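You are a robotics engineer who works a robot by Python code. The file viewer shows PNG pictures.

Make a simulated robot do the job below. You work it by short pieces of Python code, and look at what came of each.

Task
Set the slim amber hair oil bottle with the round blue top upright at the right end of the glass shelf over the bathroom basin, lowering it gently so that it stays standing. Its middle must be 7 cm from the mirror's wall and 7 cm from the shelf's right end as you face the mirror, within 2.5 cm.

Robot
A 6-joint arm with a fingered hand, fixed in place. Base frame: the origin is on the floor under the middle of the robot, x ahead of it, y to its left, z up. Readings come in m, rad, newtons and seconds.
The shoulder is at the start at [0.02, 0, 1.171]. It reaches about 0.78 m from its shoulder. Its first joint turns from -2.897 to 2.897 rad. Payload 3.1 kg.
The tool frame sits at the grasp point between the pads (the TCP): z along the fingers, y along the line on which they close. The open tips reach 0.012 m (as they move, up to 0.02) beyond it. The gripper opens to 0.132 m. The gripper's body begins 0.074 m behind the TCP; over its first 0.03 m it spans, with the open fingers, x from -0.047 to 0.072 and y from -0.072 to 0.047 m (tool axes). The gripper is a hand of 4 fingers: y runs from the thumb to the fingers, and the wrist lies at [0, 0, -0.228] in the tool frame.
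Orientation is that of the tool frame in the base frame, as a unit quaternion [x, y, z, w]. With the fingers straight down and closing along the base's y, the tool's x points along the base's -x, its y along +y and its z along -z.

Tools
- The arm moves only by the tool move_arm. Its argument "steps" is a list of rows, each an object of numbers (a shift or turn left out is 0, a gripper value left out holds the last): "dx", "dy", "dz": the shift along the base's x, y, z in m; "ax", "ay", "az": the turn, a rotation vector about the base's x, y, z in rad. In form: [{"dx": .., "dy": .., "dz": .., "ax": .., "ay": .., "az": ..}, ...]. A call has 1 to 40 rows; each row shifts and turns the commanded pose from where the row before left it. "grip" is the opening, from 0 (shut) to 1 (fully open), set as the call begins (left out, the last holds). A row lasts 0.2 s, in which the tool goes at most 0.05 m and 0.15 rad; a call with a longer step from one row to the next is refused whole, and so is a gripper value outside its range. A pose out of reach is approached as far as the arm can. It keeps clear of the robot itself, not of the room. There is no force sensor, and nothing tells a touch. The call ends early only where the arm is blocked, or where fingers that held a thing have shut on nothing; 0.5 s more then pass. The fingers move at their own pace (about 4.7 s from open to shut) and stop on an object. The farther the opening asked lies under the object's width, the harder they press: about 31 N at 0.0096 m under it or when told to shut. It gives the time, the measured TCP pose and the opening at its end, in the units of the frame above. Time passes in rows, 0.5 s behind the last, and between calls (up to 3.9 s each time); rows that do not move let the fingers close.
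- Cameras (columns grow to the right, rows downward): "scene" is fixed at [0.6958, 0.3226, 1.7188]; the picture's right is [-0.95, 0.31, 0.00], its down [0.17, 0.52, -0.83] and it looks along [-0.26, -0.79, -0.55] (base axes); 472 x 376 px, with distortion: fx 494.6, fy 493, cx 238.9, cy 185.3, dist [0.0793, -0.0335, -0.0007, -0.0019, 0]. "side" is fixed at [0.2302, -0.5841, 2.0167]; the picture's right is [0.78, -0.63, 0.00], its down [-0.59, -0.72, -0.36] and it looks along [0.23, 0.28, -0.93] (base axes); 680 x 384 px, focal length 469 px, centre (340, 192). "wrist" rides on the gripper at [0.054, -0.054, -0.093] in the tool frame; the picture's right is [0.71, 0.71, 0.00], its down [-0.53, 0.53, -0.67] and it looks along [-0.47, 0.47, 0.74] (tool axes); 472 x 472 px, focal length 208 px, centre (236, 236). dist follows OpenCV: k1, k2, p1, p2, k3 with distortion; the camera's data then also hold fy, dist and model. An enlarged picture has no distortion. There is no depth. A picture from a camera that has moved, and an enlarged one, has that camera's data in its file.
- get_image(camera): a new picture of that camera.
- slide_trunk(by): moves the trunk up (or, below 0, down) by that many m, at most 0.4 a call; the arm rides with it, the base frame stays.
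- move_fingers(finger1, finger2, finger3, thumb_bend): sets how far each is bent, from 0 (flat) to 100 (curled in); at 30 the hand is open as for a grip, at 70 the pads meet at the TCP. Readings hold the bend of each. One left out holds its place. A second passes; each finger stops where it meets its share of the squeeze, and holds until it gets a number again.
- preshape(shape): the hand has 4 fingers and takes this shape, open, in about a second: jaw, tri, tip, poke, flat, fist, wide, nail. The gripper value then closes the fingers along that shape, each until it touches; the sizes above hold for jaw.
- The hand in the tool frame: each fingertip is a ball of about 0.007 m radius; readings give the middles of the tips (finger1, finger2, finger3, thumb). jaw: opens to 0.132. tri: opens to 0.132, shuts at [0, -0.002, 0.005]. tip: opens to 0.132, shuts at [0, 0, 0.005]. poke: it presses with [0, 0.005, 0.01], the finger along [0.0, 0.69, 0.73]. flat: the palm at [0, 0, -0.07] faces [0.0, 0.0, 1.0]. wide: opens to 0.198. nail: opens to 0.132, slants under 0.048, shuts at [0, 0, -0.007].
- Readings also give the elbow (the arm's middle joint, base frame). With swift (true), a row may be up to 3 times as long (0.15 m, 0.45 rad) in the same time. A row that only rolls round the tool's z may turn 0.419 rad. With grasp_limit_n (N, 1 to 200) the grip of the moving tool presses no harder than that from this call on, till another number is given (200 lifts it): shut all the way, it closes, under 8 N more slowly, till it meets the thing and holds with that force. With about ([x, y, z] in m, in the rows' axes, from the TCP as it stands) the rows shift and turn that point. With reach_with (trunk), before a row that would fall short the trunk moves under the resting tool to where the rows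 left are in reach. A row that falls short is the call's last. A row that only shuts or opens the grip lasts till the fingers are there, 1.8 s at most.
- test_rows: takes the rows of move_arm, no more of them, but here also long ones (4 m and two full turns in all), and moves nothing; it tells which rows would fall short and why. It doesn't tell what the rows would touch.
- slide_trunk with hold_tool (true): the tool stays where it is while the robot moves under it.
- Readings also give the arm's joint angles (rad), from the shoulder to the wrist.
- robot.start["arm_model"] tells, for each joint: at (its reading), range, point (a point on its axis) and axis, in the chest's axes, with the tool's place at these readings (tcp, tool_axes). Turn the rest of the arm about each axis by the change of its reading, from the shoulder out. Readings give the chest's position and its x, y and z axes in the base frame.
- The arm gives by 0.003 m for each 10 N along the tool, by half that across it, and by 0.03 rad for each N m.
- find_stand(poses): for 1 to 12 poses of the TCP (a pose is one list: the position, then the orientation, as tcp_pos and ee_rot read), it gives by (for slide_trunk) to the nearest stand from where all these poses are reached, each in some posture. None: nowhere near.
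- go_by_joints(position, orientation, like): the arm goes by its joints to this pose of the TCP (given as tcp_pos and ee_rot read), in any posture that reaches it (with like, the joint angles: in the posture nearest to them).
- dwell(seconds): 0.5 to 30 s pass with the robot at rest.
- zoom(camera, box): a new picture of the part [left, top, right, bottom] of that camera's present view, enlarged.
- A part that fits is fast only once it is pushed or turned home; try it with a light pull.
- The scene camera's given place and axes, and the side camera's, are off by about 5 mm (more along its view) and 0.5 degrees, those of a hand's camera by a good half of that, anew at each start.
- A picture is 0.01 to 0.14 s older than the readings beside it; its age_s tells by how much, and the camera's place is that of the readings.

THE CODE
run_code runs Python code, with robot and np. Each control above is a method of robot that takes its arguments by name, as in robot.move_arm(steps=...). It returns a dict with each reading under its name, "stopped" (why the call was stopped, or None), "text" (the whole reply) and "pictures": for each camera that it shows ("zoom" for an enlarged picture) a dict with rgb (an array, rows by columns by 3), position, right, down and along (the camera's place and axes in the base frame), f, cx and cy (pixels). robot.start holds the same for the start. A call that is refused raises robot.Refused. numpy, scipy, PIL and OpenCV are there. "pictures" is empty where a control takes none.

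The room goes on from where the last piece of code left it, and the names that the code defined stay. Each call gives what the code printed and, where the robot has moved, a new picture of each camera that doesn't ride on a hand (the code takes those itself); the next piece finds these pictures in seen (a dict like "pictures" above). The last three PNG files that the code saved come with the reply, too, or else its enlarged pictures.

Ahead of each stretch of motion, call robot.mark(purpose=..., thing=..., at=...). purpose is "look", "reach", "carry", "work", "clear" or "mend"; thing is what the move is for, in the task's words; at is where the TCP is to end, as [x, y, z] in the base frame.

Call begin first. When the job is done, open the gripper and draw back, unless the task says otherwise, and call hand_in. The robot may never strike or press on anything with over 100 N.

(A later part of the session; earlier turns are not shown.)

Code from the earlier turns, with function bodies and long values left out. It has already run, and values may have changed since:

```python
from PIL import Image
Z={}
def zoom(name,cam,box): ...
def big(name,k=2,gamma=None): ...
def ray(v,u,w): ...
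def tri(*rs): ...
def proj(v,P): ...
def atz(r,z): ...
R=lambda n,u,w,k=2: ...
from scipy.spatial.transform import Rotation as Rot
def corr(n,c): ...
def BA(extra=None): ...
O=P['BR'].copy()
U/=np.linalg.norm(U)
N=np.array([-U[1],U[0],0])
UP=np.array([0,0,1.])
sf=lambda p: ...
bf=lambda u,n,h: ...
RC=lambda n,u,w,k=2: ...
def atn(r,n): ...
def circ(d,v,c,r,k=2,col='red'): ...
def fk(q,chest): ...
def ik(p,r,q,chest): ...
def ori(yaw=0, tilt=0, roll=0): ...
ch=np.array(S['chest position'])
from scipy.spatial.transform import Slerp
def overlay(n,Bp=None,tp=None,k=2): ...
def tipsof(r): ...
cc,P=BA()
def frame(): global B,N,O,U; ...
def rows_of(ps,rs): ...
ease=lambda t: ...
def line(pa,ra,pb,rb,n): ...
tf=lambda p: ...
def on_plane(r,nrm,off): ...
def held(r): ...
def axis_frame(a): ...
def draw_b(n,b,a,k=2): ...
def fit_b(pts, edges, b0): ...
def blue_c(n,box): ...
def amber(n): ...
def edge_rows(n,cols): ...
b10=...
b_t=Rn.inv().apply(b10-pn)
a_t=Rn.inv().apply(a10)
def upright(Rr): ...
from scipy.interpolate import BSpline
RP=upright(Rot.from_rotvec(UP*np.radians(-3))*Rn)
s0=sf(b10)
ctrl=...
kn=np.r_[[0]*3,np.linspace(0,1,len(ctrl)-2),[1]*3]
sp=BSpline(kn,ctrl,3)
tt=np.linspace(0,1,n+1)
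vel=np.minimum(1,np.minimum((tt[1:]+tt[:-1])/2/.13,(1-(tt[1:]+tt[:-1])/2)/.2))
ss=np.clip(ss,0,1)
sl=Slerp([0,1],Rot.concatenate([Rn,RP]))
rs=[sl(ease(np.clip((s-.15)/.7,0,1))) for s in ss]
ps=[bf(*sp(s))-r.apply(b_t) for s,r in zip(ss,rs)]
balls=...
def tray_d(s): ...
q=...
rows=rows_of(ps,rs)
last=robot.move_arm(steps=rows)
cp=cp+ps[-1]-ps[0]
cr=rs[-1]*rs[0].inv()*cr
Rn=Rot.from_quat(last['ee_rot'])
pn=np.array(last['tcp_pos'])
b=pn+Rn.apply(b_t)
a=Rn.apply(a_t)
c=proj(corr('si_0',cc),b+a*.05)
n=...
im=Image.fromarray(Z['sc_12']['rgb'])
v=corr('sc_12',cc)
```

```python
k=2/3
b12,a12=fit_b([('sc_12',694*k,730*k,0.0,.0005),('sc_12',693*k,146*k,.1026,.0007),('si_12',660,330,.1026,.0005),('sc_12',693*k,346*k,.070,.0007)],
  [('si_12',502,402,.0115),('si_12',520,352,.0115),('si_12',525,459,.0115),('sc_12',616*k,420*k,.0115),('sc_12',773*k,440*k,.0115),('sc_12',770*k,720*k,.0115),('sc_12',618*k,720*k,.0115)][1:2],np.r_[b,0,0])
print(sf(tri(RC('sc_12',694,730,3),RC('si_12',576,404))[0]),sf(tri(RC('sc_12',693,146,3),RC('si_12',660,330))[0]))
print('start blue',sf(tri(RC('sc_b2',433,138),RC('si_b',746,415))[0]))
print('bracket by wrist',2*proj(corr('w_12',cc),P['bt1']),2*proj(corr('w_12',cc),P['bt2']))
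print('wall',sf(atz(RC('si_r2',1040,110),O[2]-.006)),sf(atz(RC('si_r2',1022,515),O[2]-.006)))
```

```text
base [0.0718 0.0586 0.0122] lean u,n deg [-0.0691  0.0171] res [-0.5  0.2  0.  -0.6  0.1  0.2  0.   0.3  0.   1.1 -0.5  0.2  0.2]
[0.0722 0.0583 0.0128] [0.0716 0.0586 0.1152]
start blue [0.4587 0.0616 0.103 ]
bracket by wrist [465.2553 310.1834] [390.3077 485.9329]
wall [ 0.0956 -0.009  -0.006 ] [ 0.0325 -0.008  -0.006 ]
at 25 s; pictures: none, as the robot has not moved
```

```python
lat=-U*.0015+N*.0022
hs=[0,.001,.003,.0055,.0078,.0095,.0107,.0114,.0118]; ls=[0,.2,.55,.85,1,1,1,1,1]
ps=[cp-UP*h+lat*l for h,l in zip(hs,ls)]
robot.mark(purpose='carry',thing='amber hair oil bottle',at=[float(x) for x in pn+ps[-1]-ps[0]])
last=robot.move_arm(steps=rows_of(ps,[cr]*len(ps))); cp=ps[-1]; print(last['text']); print(np.array(last['tcp_pos'])-pn)
zoom('w_13z','wrist',[200,175,310,285]); big('w_13z')
zoom('sc_13','scene',[200,138,280,214]); big('sc_13',3)
zoom('si_13','side',[350,288,464,352]); big('si_13')
for n in ('w_11z','w_13z'): print(n,edge_rows(n,[190,225,300,380,430]),amber(n))
```

```text
t: 27.3
tcp_pos: [0.386, -0.5828, 1.1521]
ee_rot: [0.006, 0.822, -0.396, 0.408]
width: 0.0106
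shape: fingers
bend: [60.0, 60.0, 69.0, 65.0]
fingertips: [[0.0239, 0.0003, 0.0062], [0.0, 0.0235, 0.0058], [-0.0103, -0.0001, 0.0028], [0.0002, -0.0114, 0.0027]]
joint angles: [1.114, 0.843, 0.0, 1.208, -1.265, -0.328, -1.206]
elbow: [0.1239, -0.2039, 1.3296]
joints allow a turn about the tool's z of: [4.189, -1.745]
trunk travel left (down, up): [-0.296, 0.09]
chest position: [0.0009, 0.0001, 1.1693]
chest axes: [[1.0, 0.0, -0.0007], [0.0, 1.0, 0.0006], [0.0007, -0.0006, 1.0]]
[-0.0021  0.0016 -0.0108]
w_13z (472, 472, 3) {'position': array([ 0.2709, -0.5768,  1.1812]), 'right': array([-0.2348,  0.2616, -0.9362]), 'down': array([0.0786, 0.9651, 0.2499]), 'along': array([ 0.9689, -0.0149, -0.2472]), 'f': 893.5, 'cx': 154.5, 'cy': 261.7, 'age_s': 0.053}
sc_13 (376, 472, 3) {'position': array([0.6958, 0.3226, 1.7188]), 'right': array([-0.9495,  0.3139,  0.    ]), 'down': array([ 0.1731,  0.5237, -0.8341]), 'along': array([-0.2618, -0.792 , -0.5516]), 'f': 2442.1, 'cx': 230.3, 'cy': 234.1, 'age_s': 0.044}
si_13 (384, 680, 3) {'position': array([ 0.2302, -0.5841,  2.0167]), 'right': array([ 0.7778, -0.6286,  0.    ]), 'down': array([-0.5858, -0.7249, -0.3623]), 'along': array([ 0.2278,  0.2818, -0.932 ]), 'f': 2798.4, 'cx': -59.6, 'cy': -571.5, 'age_s': 0.064}
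w_11z [np.float64(275.87), np.float64(312.61), np.float64(298.74), np.float64(274.0), np.float64(259.04)] (32527, np.float64(304.3473729517017), np.float64(223.33931810495895))
w_13z [np.float64(291.46), np.float64(314.45), np.float64(298.4), np.float64(273.06), np.float64(257.52)] (33264, np.float64(301.893759018759), np.float64(221.80047498797498))
at 27 s; pictures: scene, side, w_13z.png, sc_13.png, si_13.png
```

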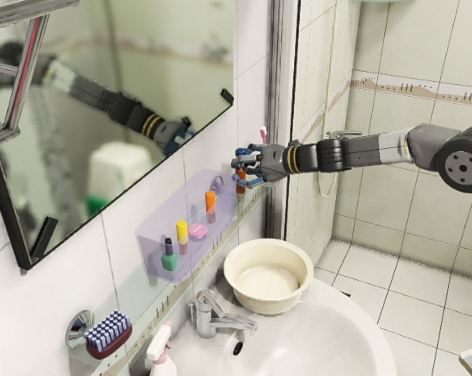

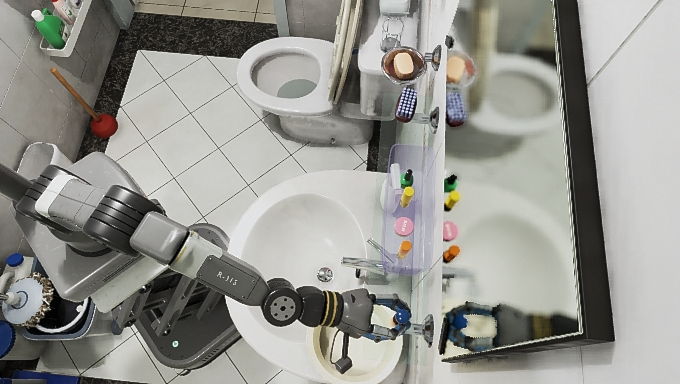

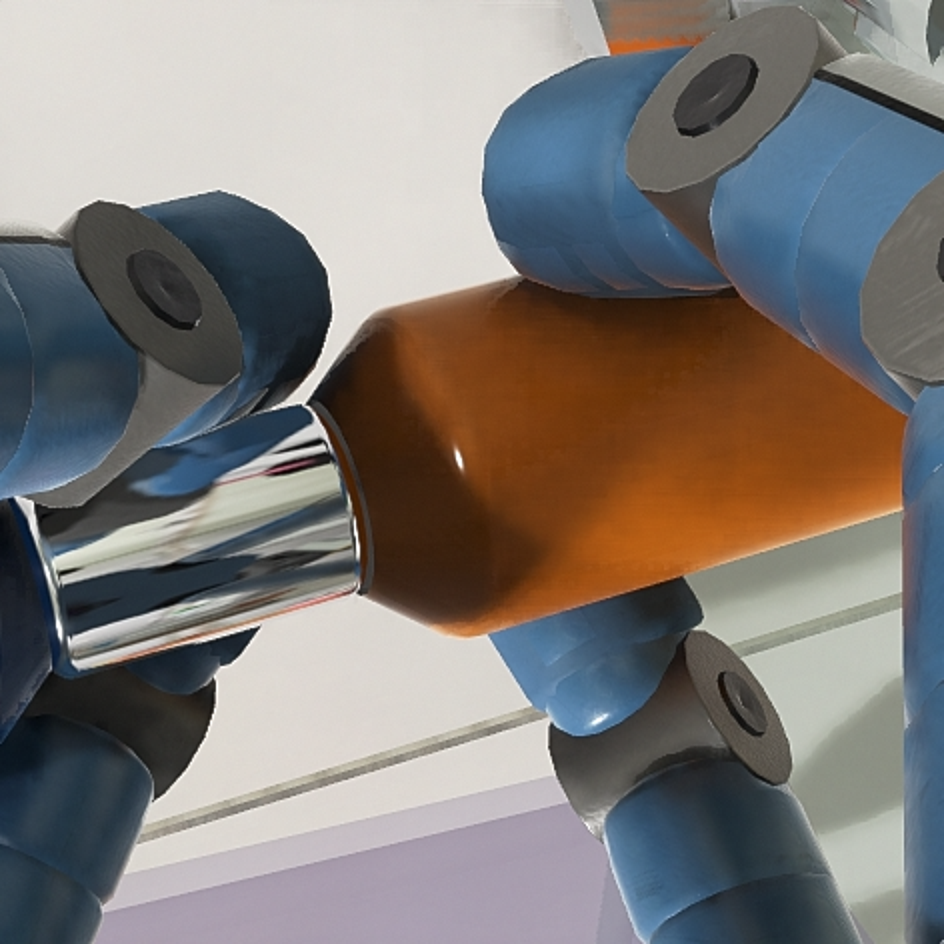

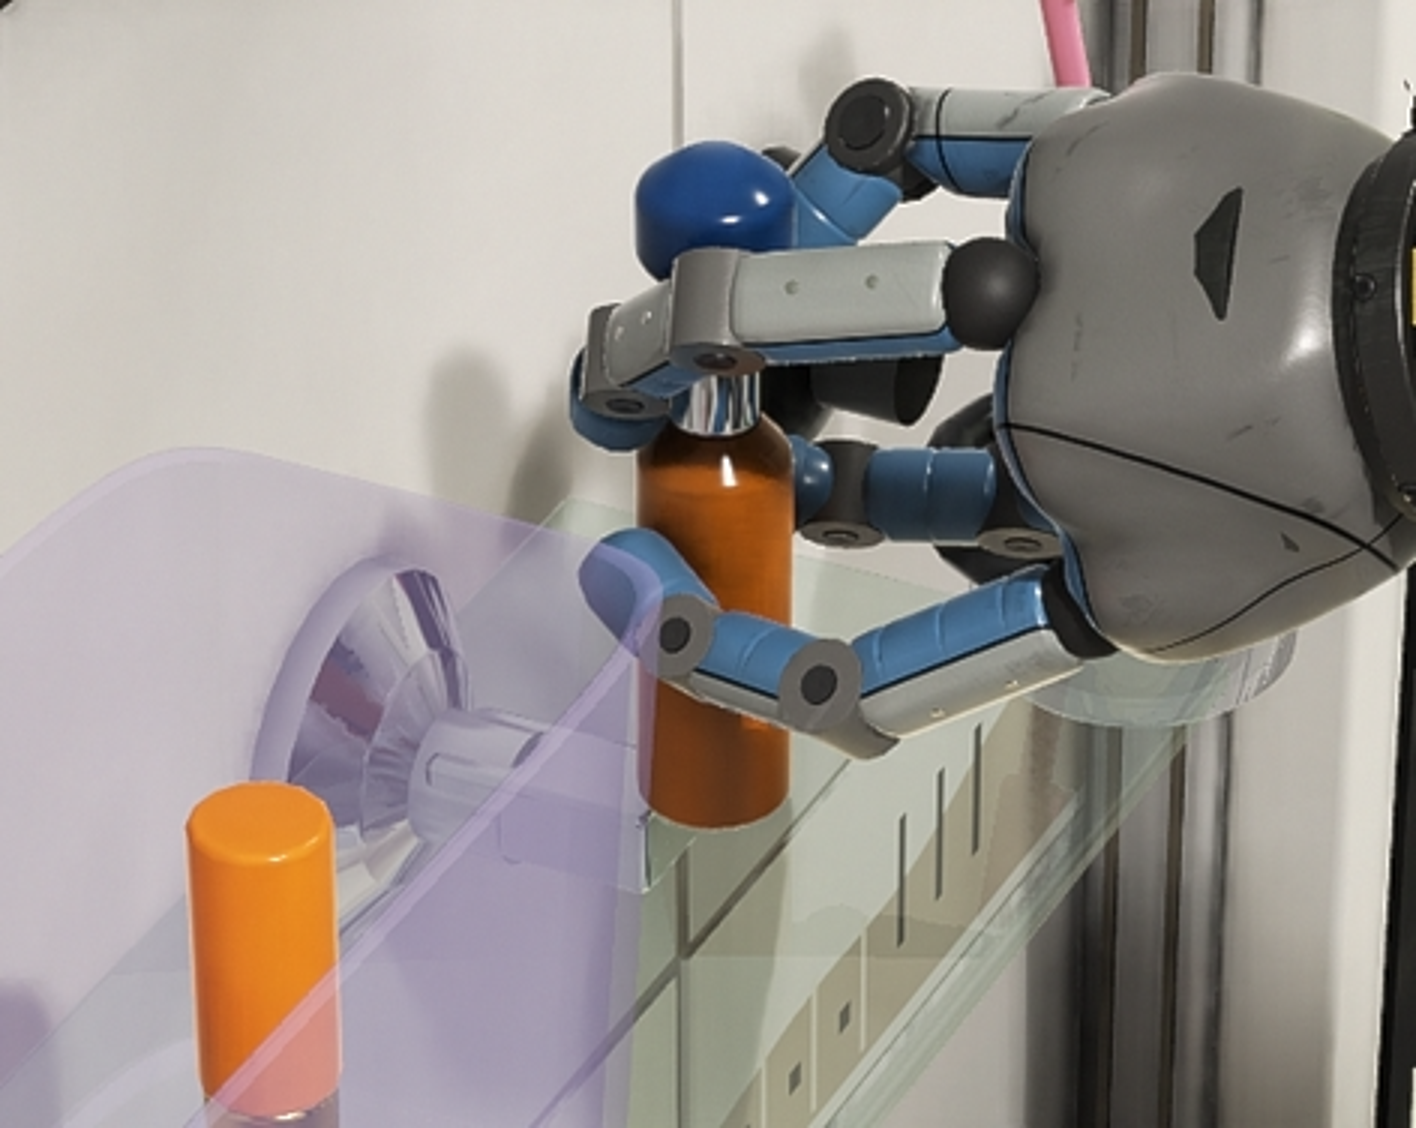

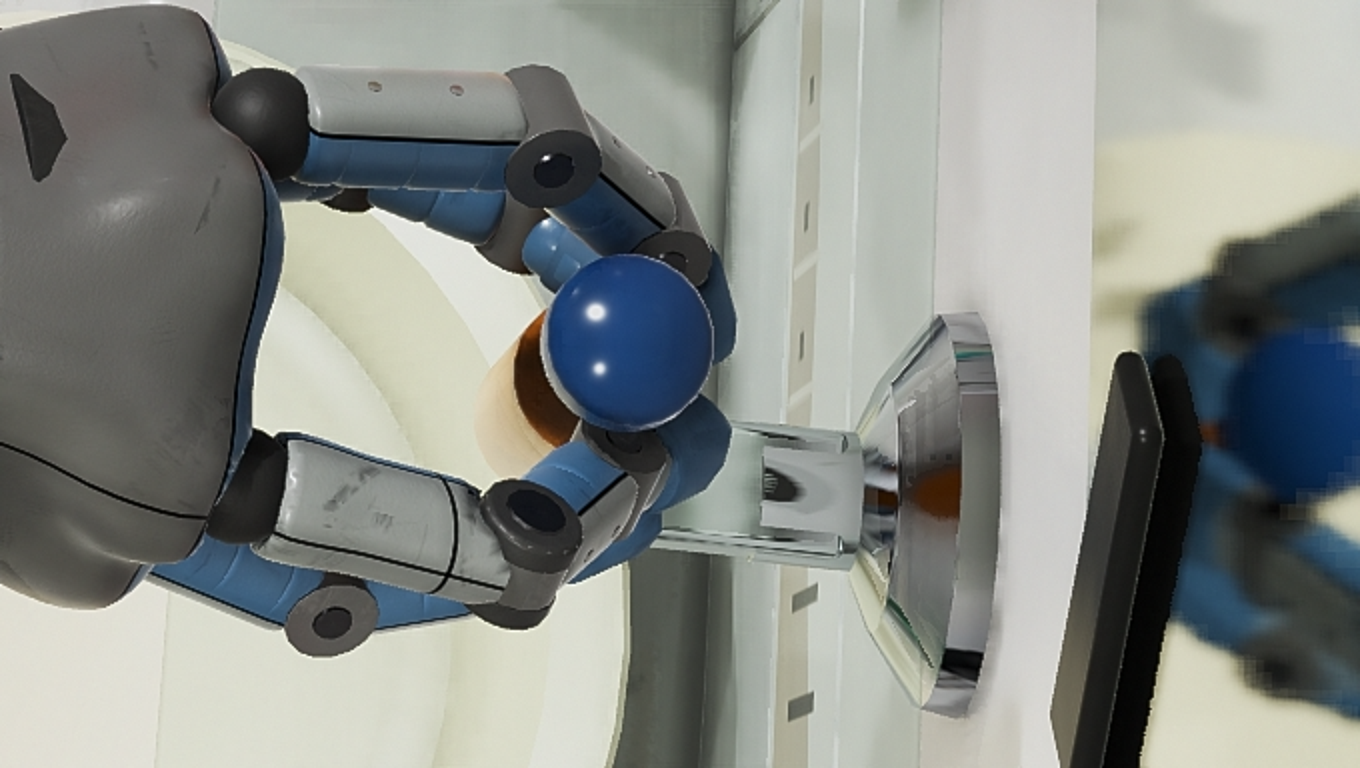

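```python
Rn=Rot.from_quat(last['ee_rot']); pn=np.array(last['tcp_pos']); zt=Rn.apply([0,0,1])
END=pn-zt*.16
robot.mark(purpose='clear',thing='amber hair oil bottle',at=[float(x) for x in END])
last=robot.move_fingers(finger1=49,finger2=49,finger3=49,thumb_bend=49); print(last['text'])
print([sf(t) for t in tipsof(last)])
zoom('w_14b','wrist',[120,130,360,370]); big('w_14b')
zoom('sc_14','scene',[200,138,280,214]); big('sc_14',3)
zoom('si_14','side',[350,288,464,352]); big('si_14')
```

```text
t: 28.5
tcp_pos: [0.3861, -0.5826, 1.1519]
ee_rot: [0.006, 0.822, -0.396, 0.408]
width: 0.0263
shape: fingers
bend: [56.0, 56.0, 62.0, 57.0]
fingertips: [[0.0306, 0.0002, 0.0049], [-0.0008, 0.03, 0.0062], [-0.0195, -0.0005, 0.0039], [0.0003, -0.0275, 0.005]]
joint angles: [1.114, 0.843, 0.0, 1.208, -1.265, -0.328, -1.206]
elbow: [0.1239, -0.2039, 1.3296]
trunk travel left (down, up): [-0.296, 0.09]
chest position: [0.0009, 0.0001, 1.1693]
chest axes: [[1.0, 0.0, -0.0008], [0.0, 1.0, 0.0006], [0.0008, -0.0006, 1.0]]
[array([0.0485, 0.0594, 0.0439]), array([0.0917, 0.0577, 0.0454]), array([0.0827, 0.0476, 0.0786]), array([0.0495, 0.0448, 0.0823])]
w_14b (472, 472, 3) {'position': array([ 0.271 , -0.5766,  1.181 ]), 'right': array([-0.2348,  0.2622, -0.936 ]), 'down': array([0.0785, 0.9649, 0.2505]), 'along': array([ 0.9688, -0.0147, -0.2472]), 'f': 409.5, 'cx': 228.1, 'cy': 208.5, 'age_s': 0.055}
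sc_14 (376, 472, 3) {'position': array([0.6958, 0.3226, 1.7188]), 'right': array([-0.9495,  0.3139,  0.    ]), 'down': array([ 0.1731,  0.5237, -0.8341]), 'along': array([-0.2618, -0.792 , -0.5516]), 'f': 2442.1, 'cx': 230.3, 'cy': 234.1, 'age_s': 0.045}
si_14 (384, 680, 3) {'position': array([ 0.2302, -0.5841,  2.0167]), 'right': array([ 0.7778, -0.6286,  0.    ]), 'down': array([-0.5858, -0.7249, -0.3623]), 'along': array([ 0.2278,  0.2818, -0.932 ]), 'f': 2798.4, 'cx': -59.6, 'cy': -571.5, 'age_s': 0.065}
at 28 s; pictures: scene, side, w_14b.png, sc_14.png, si_14.png
```

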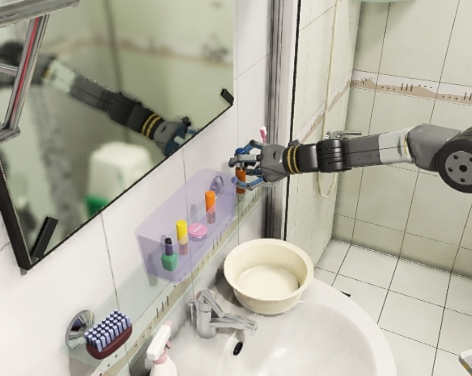

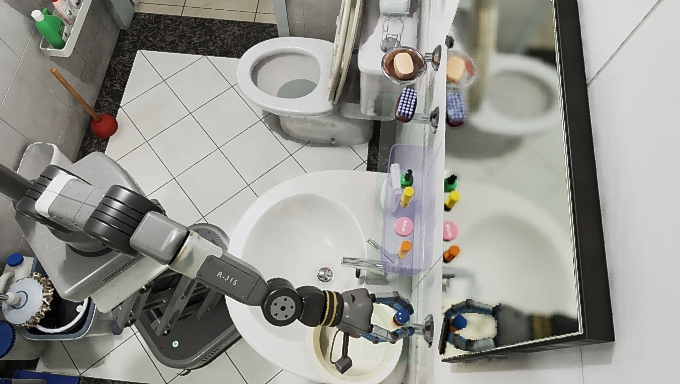

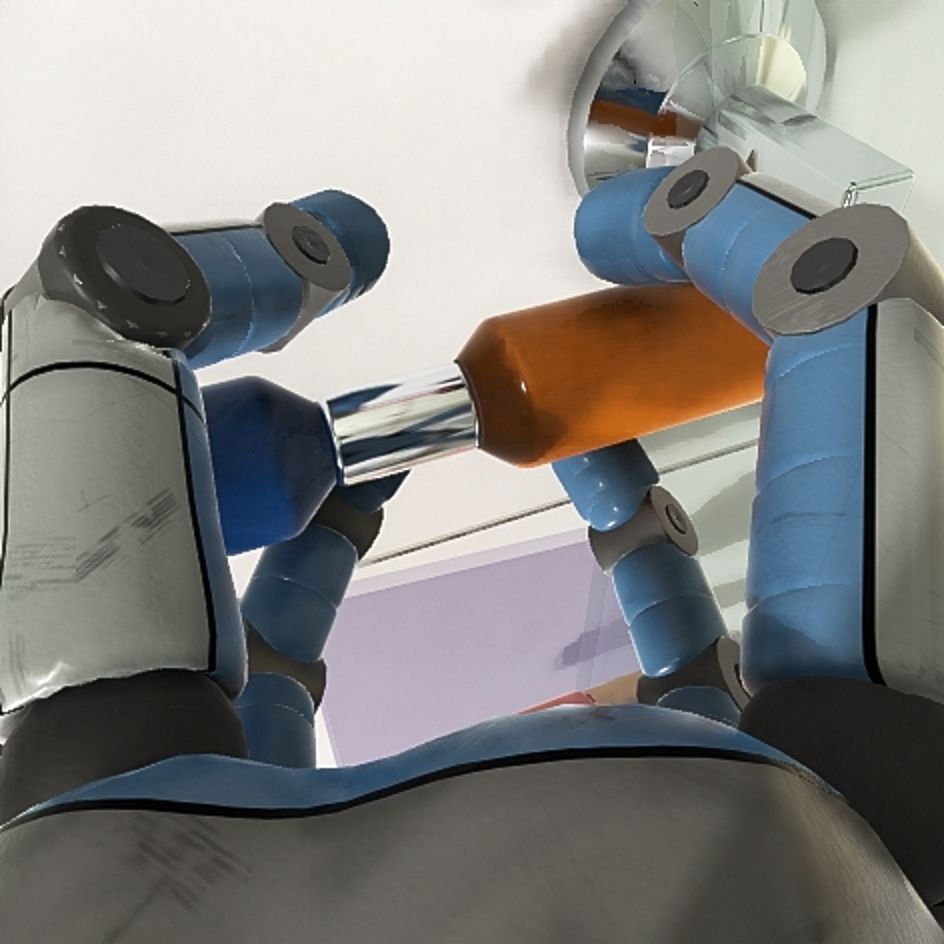

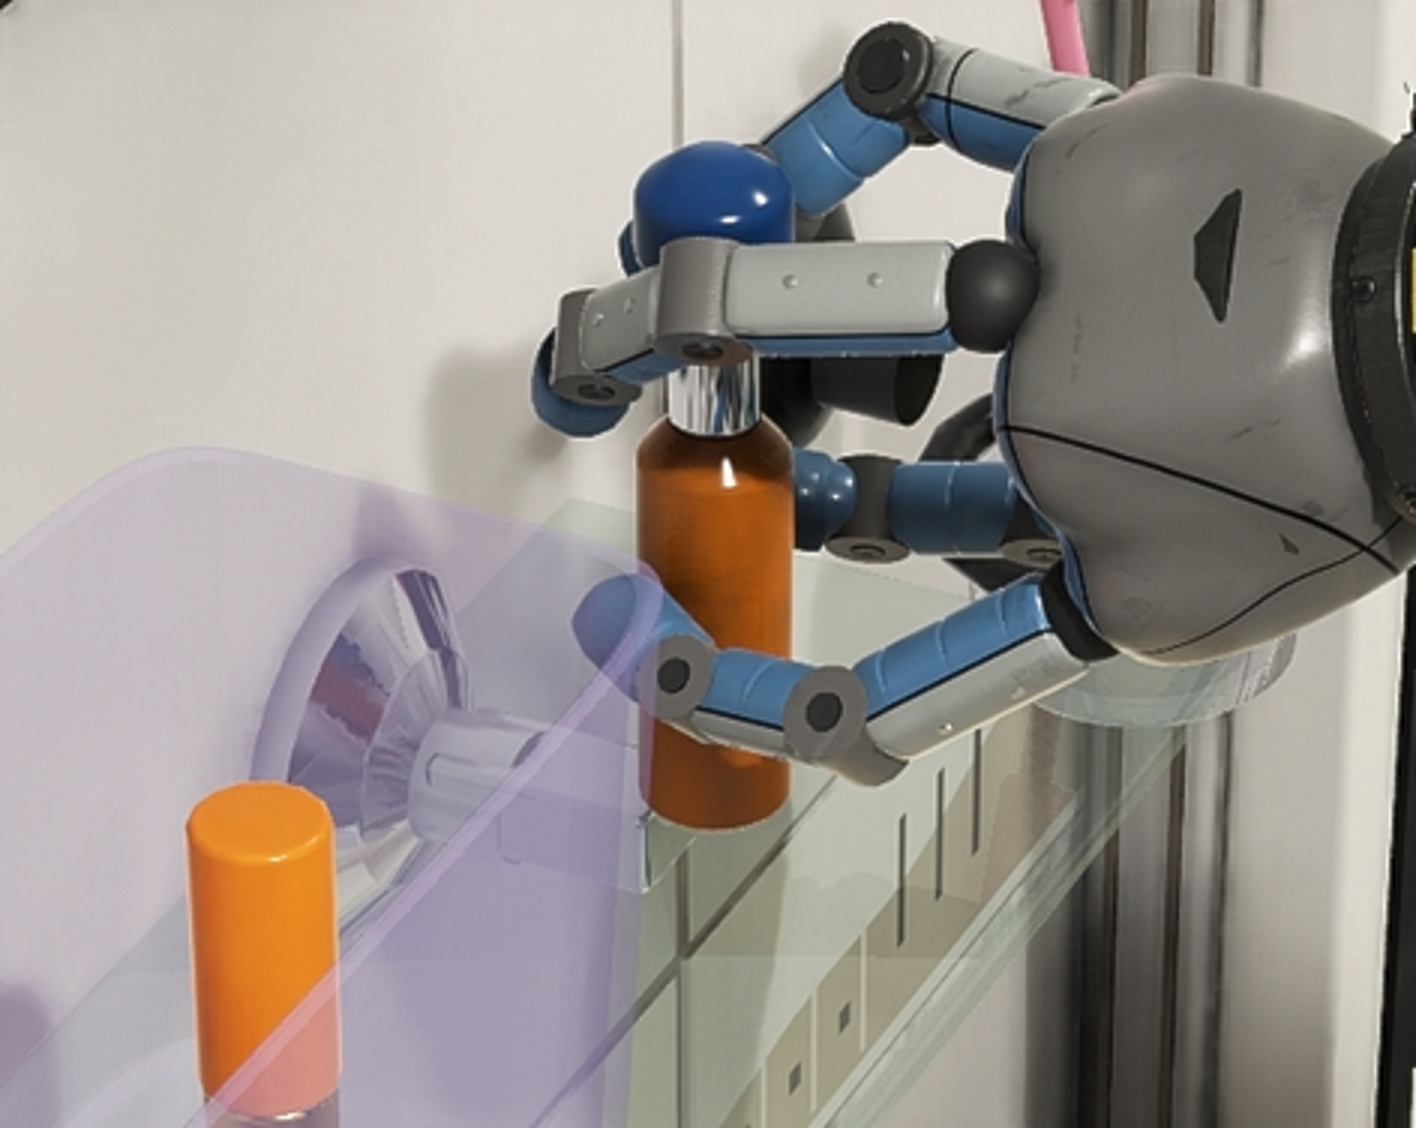

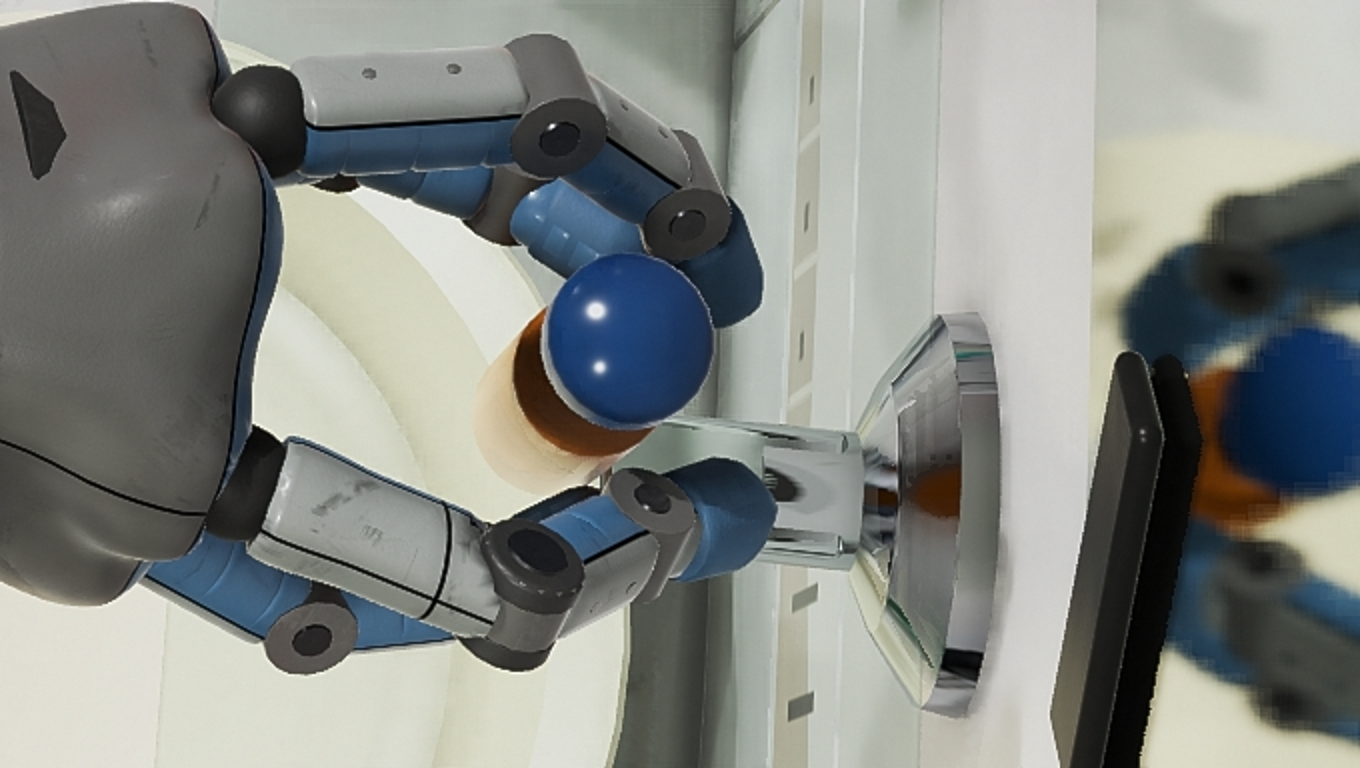

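```python
last=robot.dwell(seconds=1.0); print(last['text'])
lat=[abs(sf(t)[0]-.0695) for t in tipsof(last)]; print(lat)
rows=line(pn,Rn,END,Rn,14)
print(robot.test_rows(steps=rows)['text'])
q=np.array(last['joint angles'])
for s in np.linspace(0,1,5):
    q,e=ik(pn+(END-pn)*s,Rn,q,ch); print(np.round(q,2))
zoom('si_15','side',[340,265,482,355]); big('si_15')
```

```text
t: 29.5
tcp_pos: [0.3861, -0.5826, 1.152]
ee_rot: [0.006, 0.822, -0.396, 0.408]
width: 0.0423
shape: fingers
bend: [50.0, 51.0, 56.0, 50.0]
fingertips: [[0.0387, 0.0003, 0.0063], [0.0, 0.0382, 0.006], [-0.0305, 0.0, 0.0058], [0.0009, -0.0405, 0.0058]]
joint angles: [1.114, 0.843, 0.0, 1.208, -1.265, -0.328, -1.206]
elbow: [0.1239, -0.2039, 1.3296]
trunk travel left (down, up): [-0.296, 0.09]
chest position: [0.0009, 0.0001, 1.1693]
chest axes: [[1.0, 0.0, -0.0008], [0.0, 1.0, 0.0006], [0.0008, -0.0006, 1.0]]
[np.float64(0.026571779075949917), np.float64(0.02756772641227935), np.float64(0.02116606772613229), np.float64(0.02979064096862153)]
every row is in reach
fingertips at the last pose, as now bent (base frame): [[0.256, -0.495, 1.179], [0.296, -0.457, 1.181], [0.303, -0.473, 1.226], [0.269, -0.511, 1.232]]
[ 1.11  0.84  0.    1.21 -1.26 -0.33 -1.21]
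[ 1.14  0.69  0.    1.44 -1.11 -0.38 -1.39]
[ 1.17  0.55  0.    1.63 -1.05 -0.42 -1.47]
[ 1.21  0.41  0.    1.79 -1.05 -0.47 -1.49]
[ 1.25  0.28  0.    1.94 -1.1  -0.5  -1.47]
si_15 (384, 680, 3) {'position': array([ 0.2302, -0.5841,  2.0167]), 'right': array([ 0.7778, -0.6286,  0.    ]), 'down': array([-0.5858, -0.7249, -0.3623]), 'along': array([ 0.2278,  0.2818, -0.932 ]), 'f': 2001.7, 'cx': 37.1, 'cy': -311.5, 'age_s': 0.066}
at 29 s; pictures: scene, side, si_15.png
```

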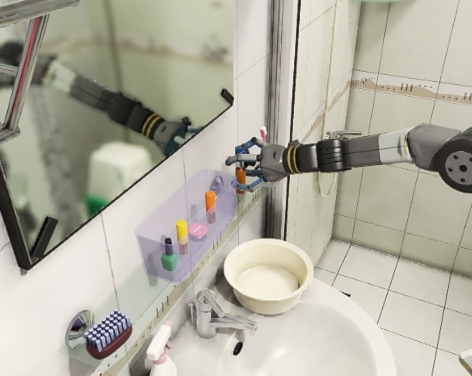

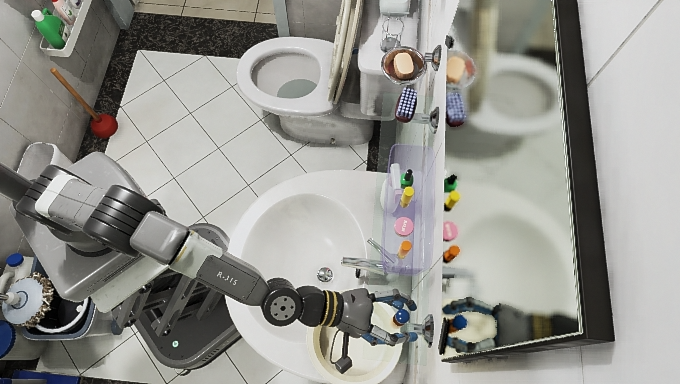

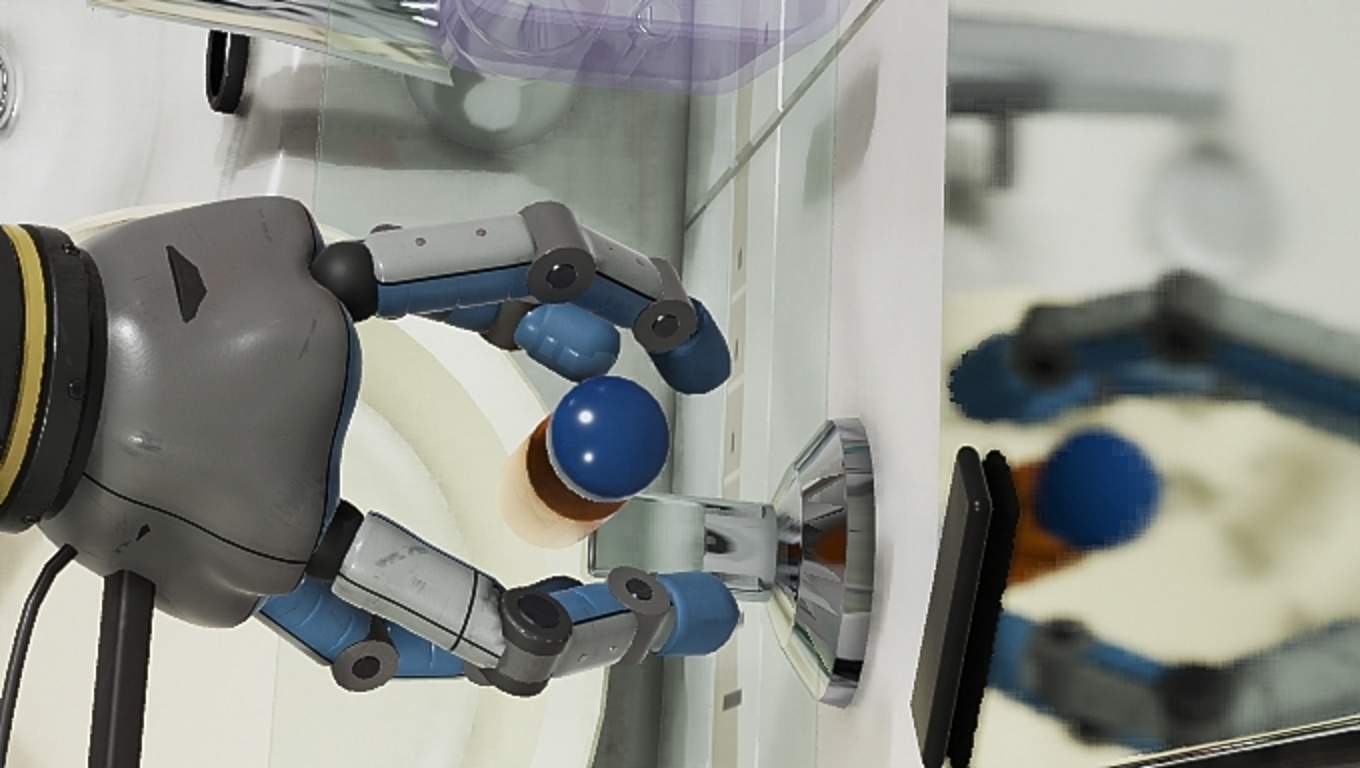

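```python
last=robot.dwell(seconds=0.9)
lat=[abs(sf(t)[0]-.0695) for t in tipsof(last)]; print(last['bend'],lat)
assert min(lat)>.0245
robot.mark(purpose='clear',thing='amber hair oil bottle',at=[float(x) for x in END])
rows=line(pn,Rn,END,Rn,16)
last=robot.move_arm(steps=rows[:8])
last=robot.move_arm(steps=rows[8:],grip=1,grasp_limit_n=200); print(last['text'])
zoom('sc_16','scene',[200,138,280,214]); big('sc_16',3)
zoom('si_16','side',[345,300,459,364]); big('si_16')
zoom('sc_16a','scene',[50,120,330,376]); big('sc_16a')
```

```text
[49.0, 49.0, 52.0, 50.0] [np.float64(0.028253554941121285), np.float64(0.029517664816621242), np.float64(0.024751085381633384), np.float64(0.02979064096862153)]
t: 34.9
tcp_pos: [0.2785, -0.4782, 1.2096]
ee_rot: [0.006, 0.822, -0.396, 0.408]
width: 0.1317
shape: jaw
bend: [30.0, 30.0, 30.0, 30.0]
fingertips: [[0.073, 0.0005, 0.0055], [0.0, 0.073, 0.0041], [-0.0726, -0.0006, 0.0051], [0.0002, -0.0732, 0.0049]]
joint angles: [1.258, 0.281, 0.0, 1.936, -1.103, -0.506, -1.466]
elbow: [0.0533, -0.1028, 1.426]
joints allow a turn about the tool's z of: [4.363, -1.571]
trunk travel left (down, up): [-0.296, 0.09]
chest position: [0.0005, 0.0006, 1.1693]
chest axes: [[1.0, 0.0, -0.0004], [0.0, 1.0, 0.0001], [0.0004, -0.0001, 1.0]]
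sc_16 (376, 472, 3) {'position': array([0.6958, 0.3226, 1.7188]), 'right': array([-0.9495,  0.3139,  0.    ]), 'down': array([ 0.1731,  0.5237, -0.8341]), 'along': array([-0.2618, -0.792 , -0.5516]), 'f': 2442.1, 'cx': 230.3, 'cy': 234.1, 'age_s': 0.036}
si_16 (384, 680, 3) {'position': array([ 0.2302, -0.5841,  2.0167]), 'right': array([ 0.7778, -0.6286,  0.    ]), 'down': array([-0.5858, -0.7249, -0.3623]), 'along': array([ 0.2278,  0.2818, -0.932 ]), 'f': 2798.4, 'cx': -29.8, 'cy': -643.1, 'age_s': 0.056}
sc_16a (376, 472, 3) {'position': array([0.6958, 0.3226, 1.7188]), 'right': array([-0.9495,  0.3139,  0.    ]), 'down': array([ 0.1731,  0.5237, -0.8341]), 'along': array([-0.2618, -0.792 , -0.5516]), 'f': 731.3, 'cx': 306.5, 'cy': 96.5, 'age_s': 0.036}
at 35 s; pictures: scene, side, sc_16.png, si_16.png, sc_16a.png
```

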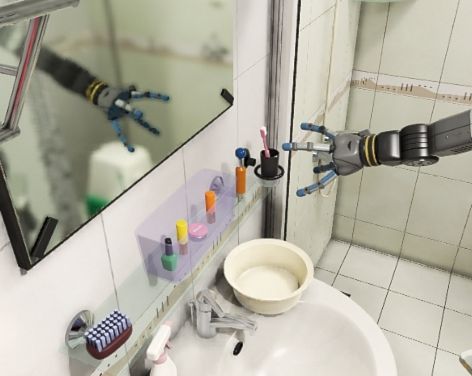

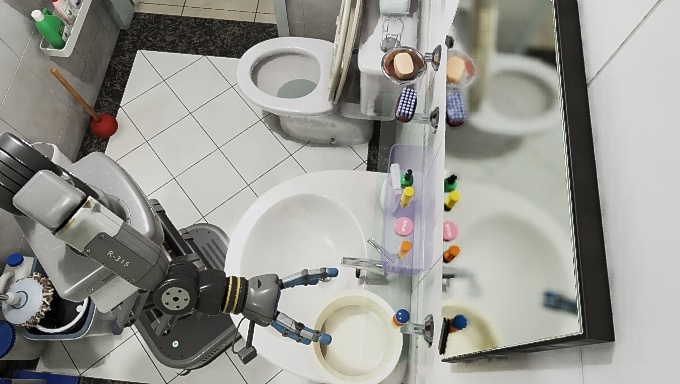

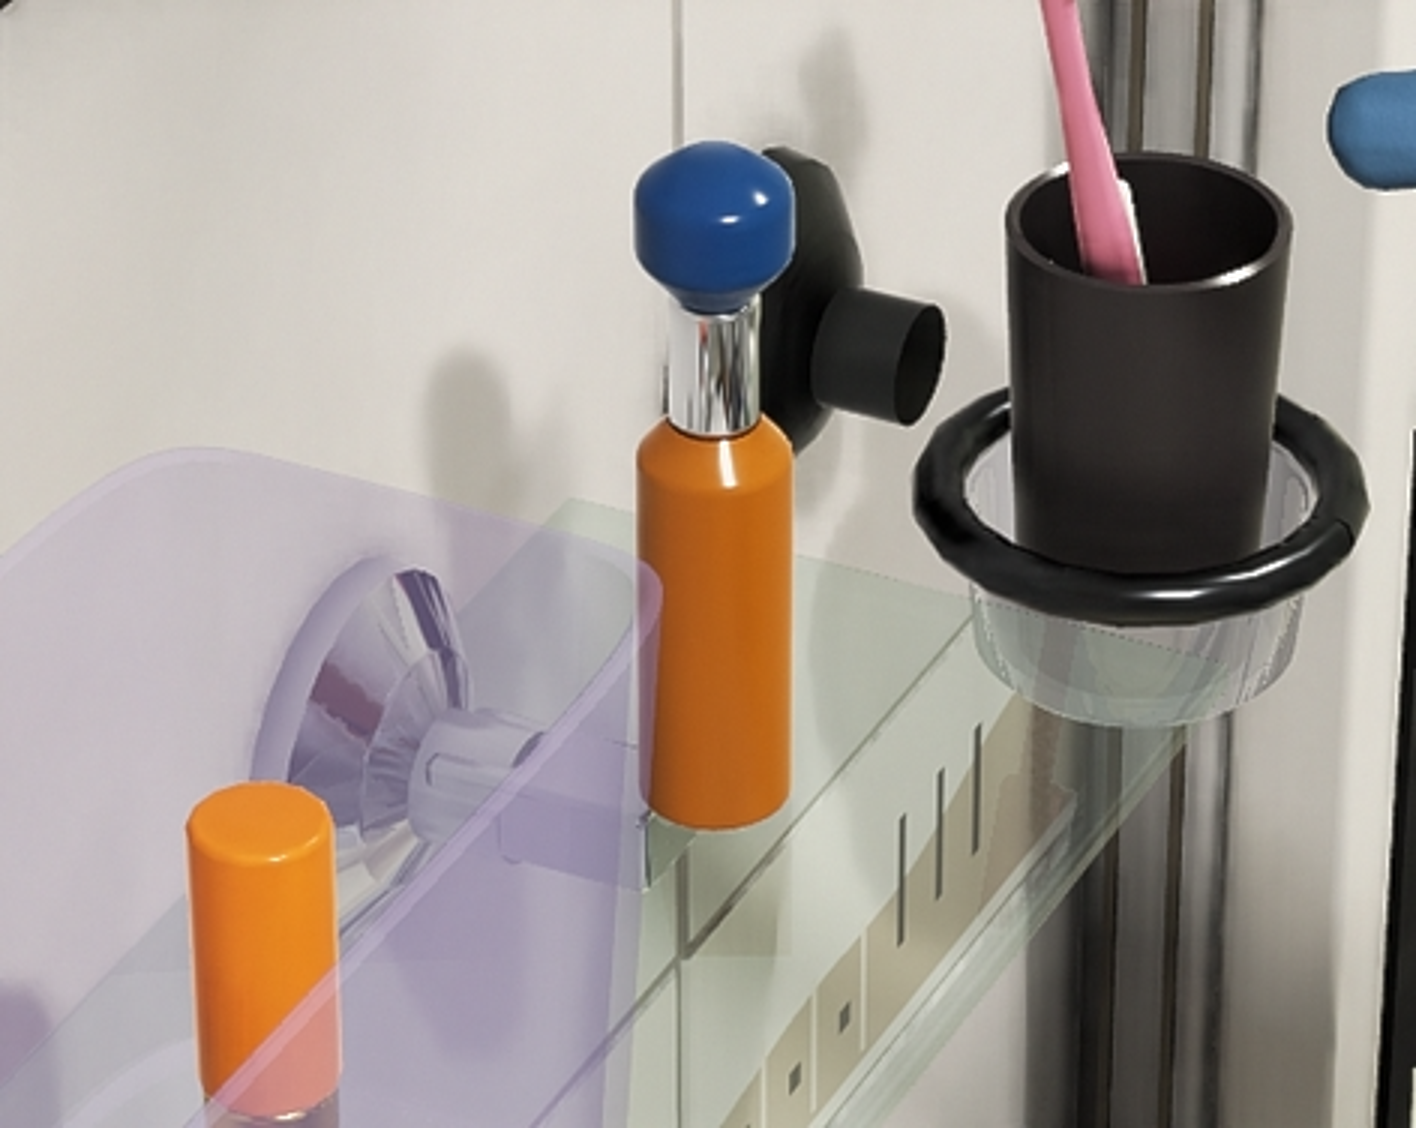

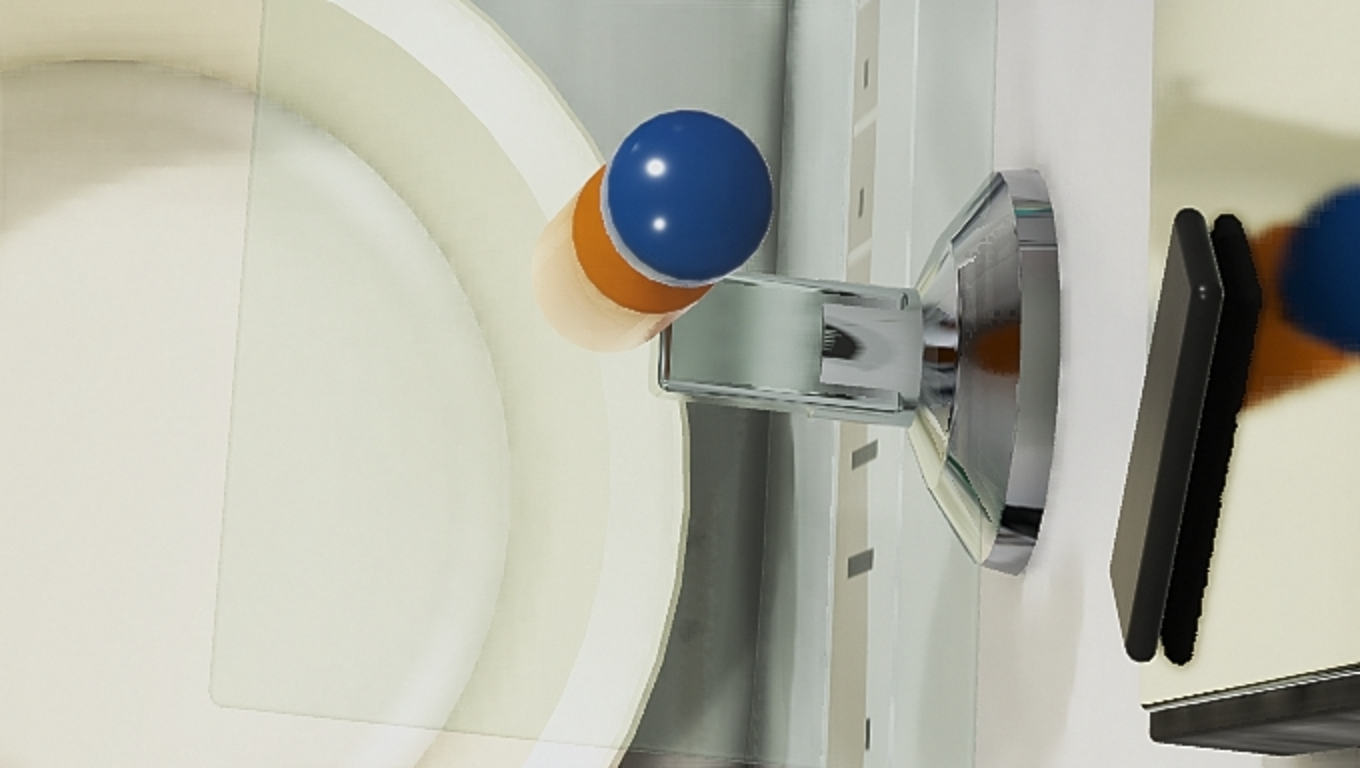

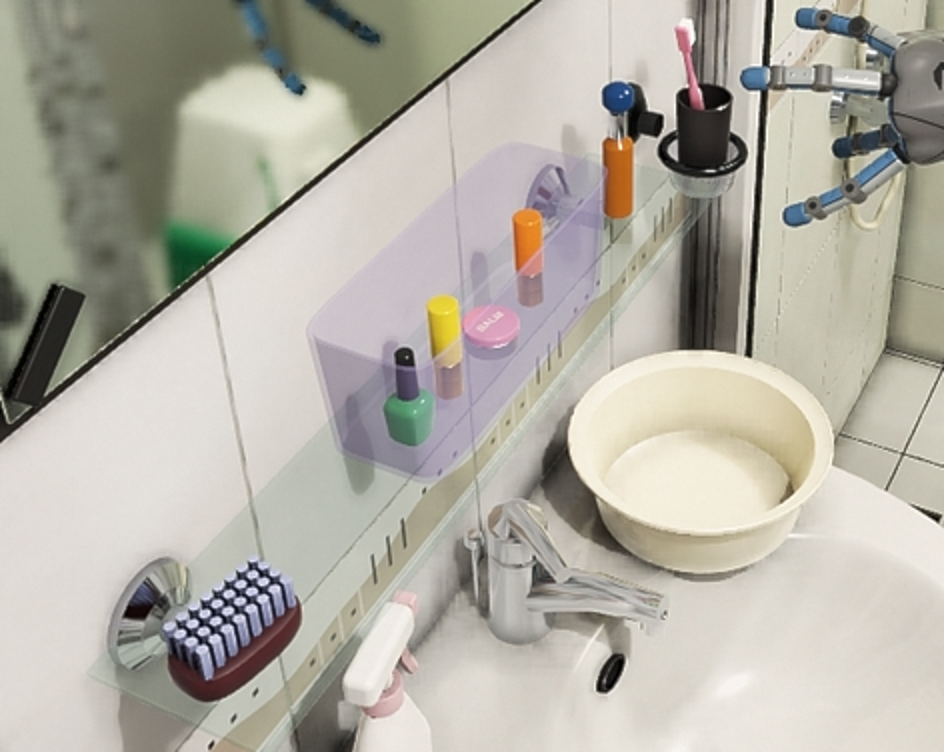

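```python
top=sf(tri(RC('sc_16',714,214,3),RC('si_16',689,198))[0]); foot=sf(tri(RC('sc_16',715,790,3),RC('si_16',607,277))[0])
print(top,foot,'from right end',(top[0]+foot[0])/2,'from wall',(top[1]+foot[1])/2+.0085)
```

```text
[0.071  0.0616 0.1042] [0.0706 0.0613 0.0015] from right end 0.07076453767117 from wall 0.06992984197480223
at 35 s; pictures: none, as the robot has not moved
```

Request:
hand_in()

```text
Handed in.
```

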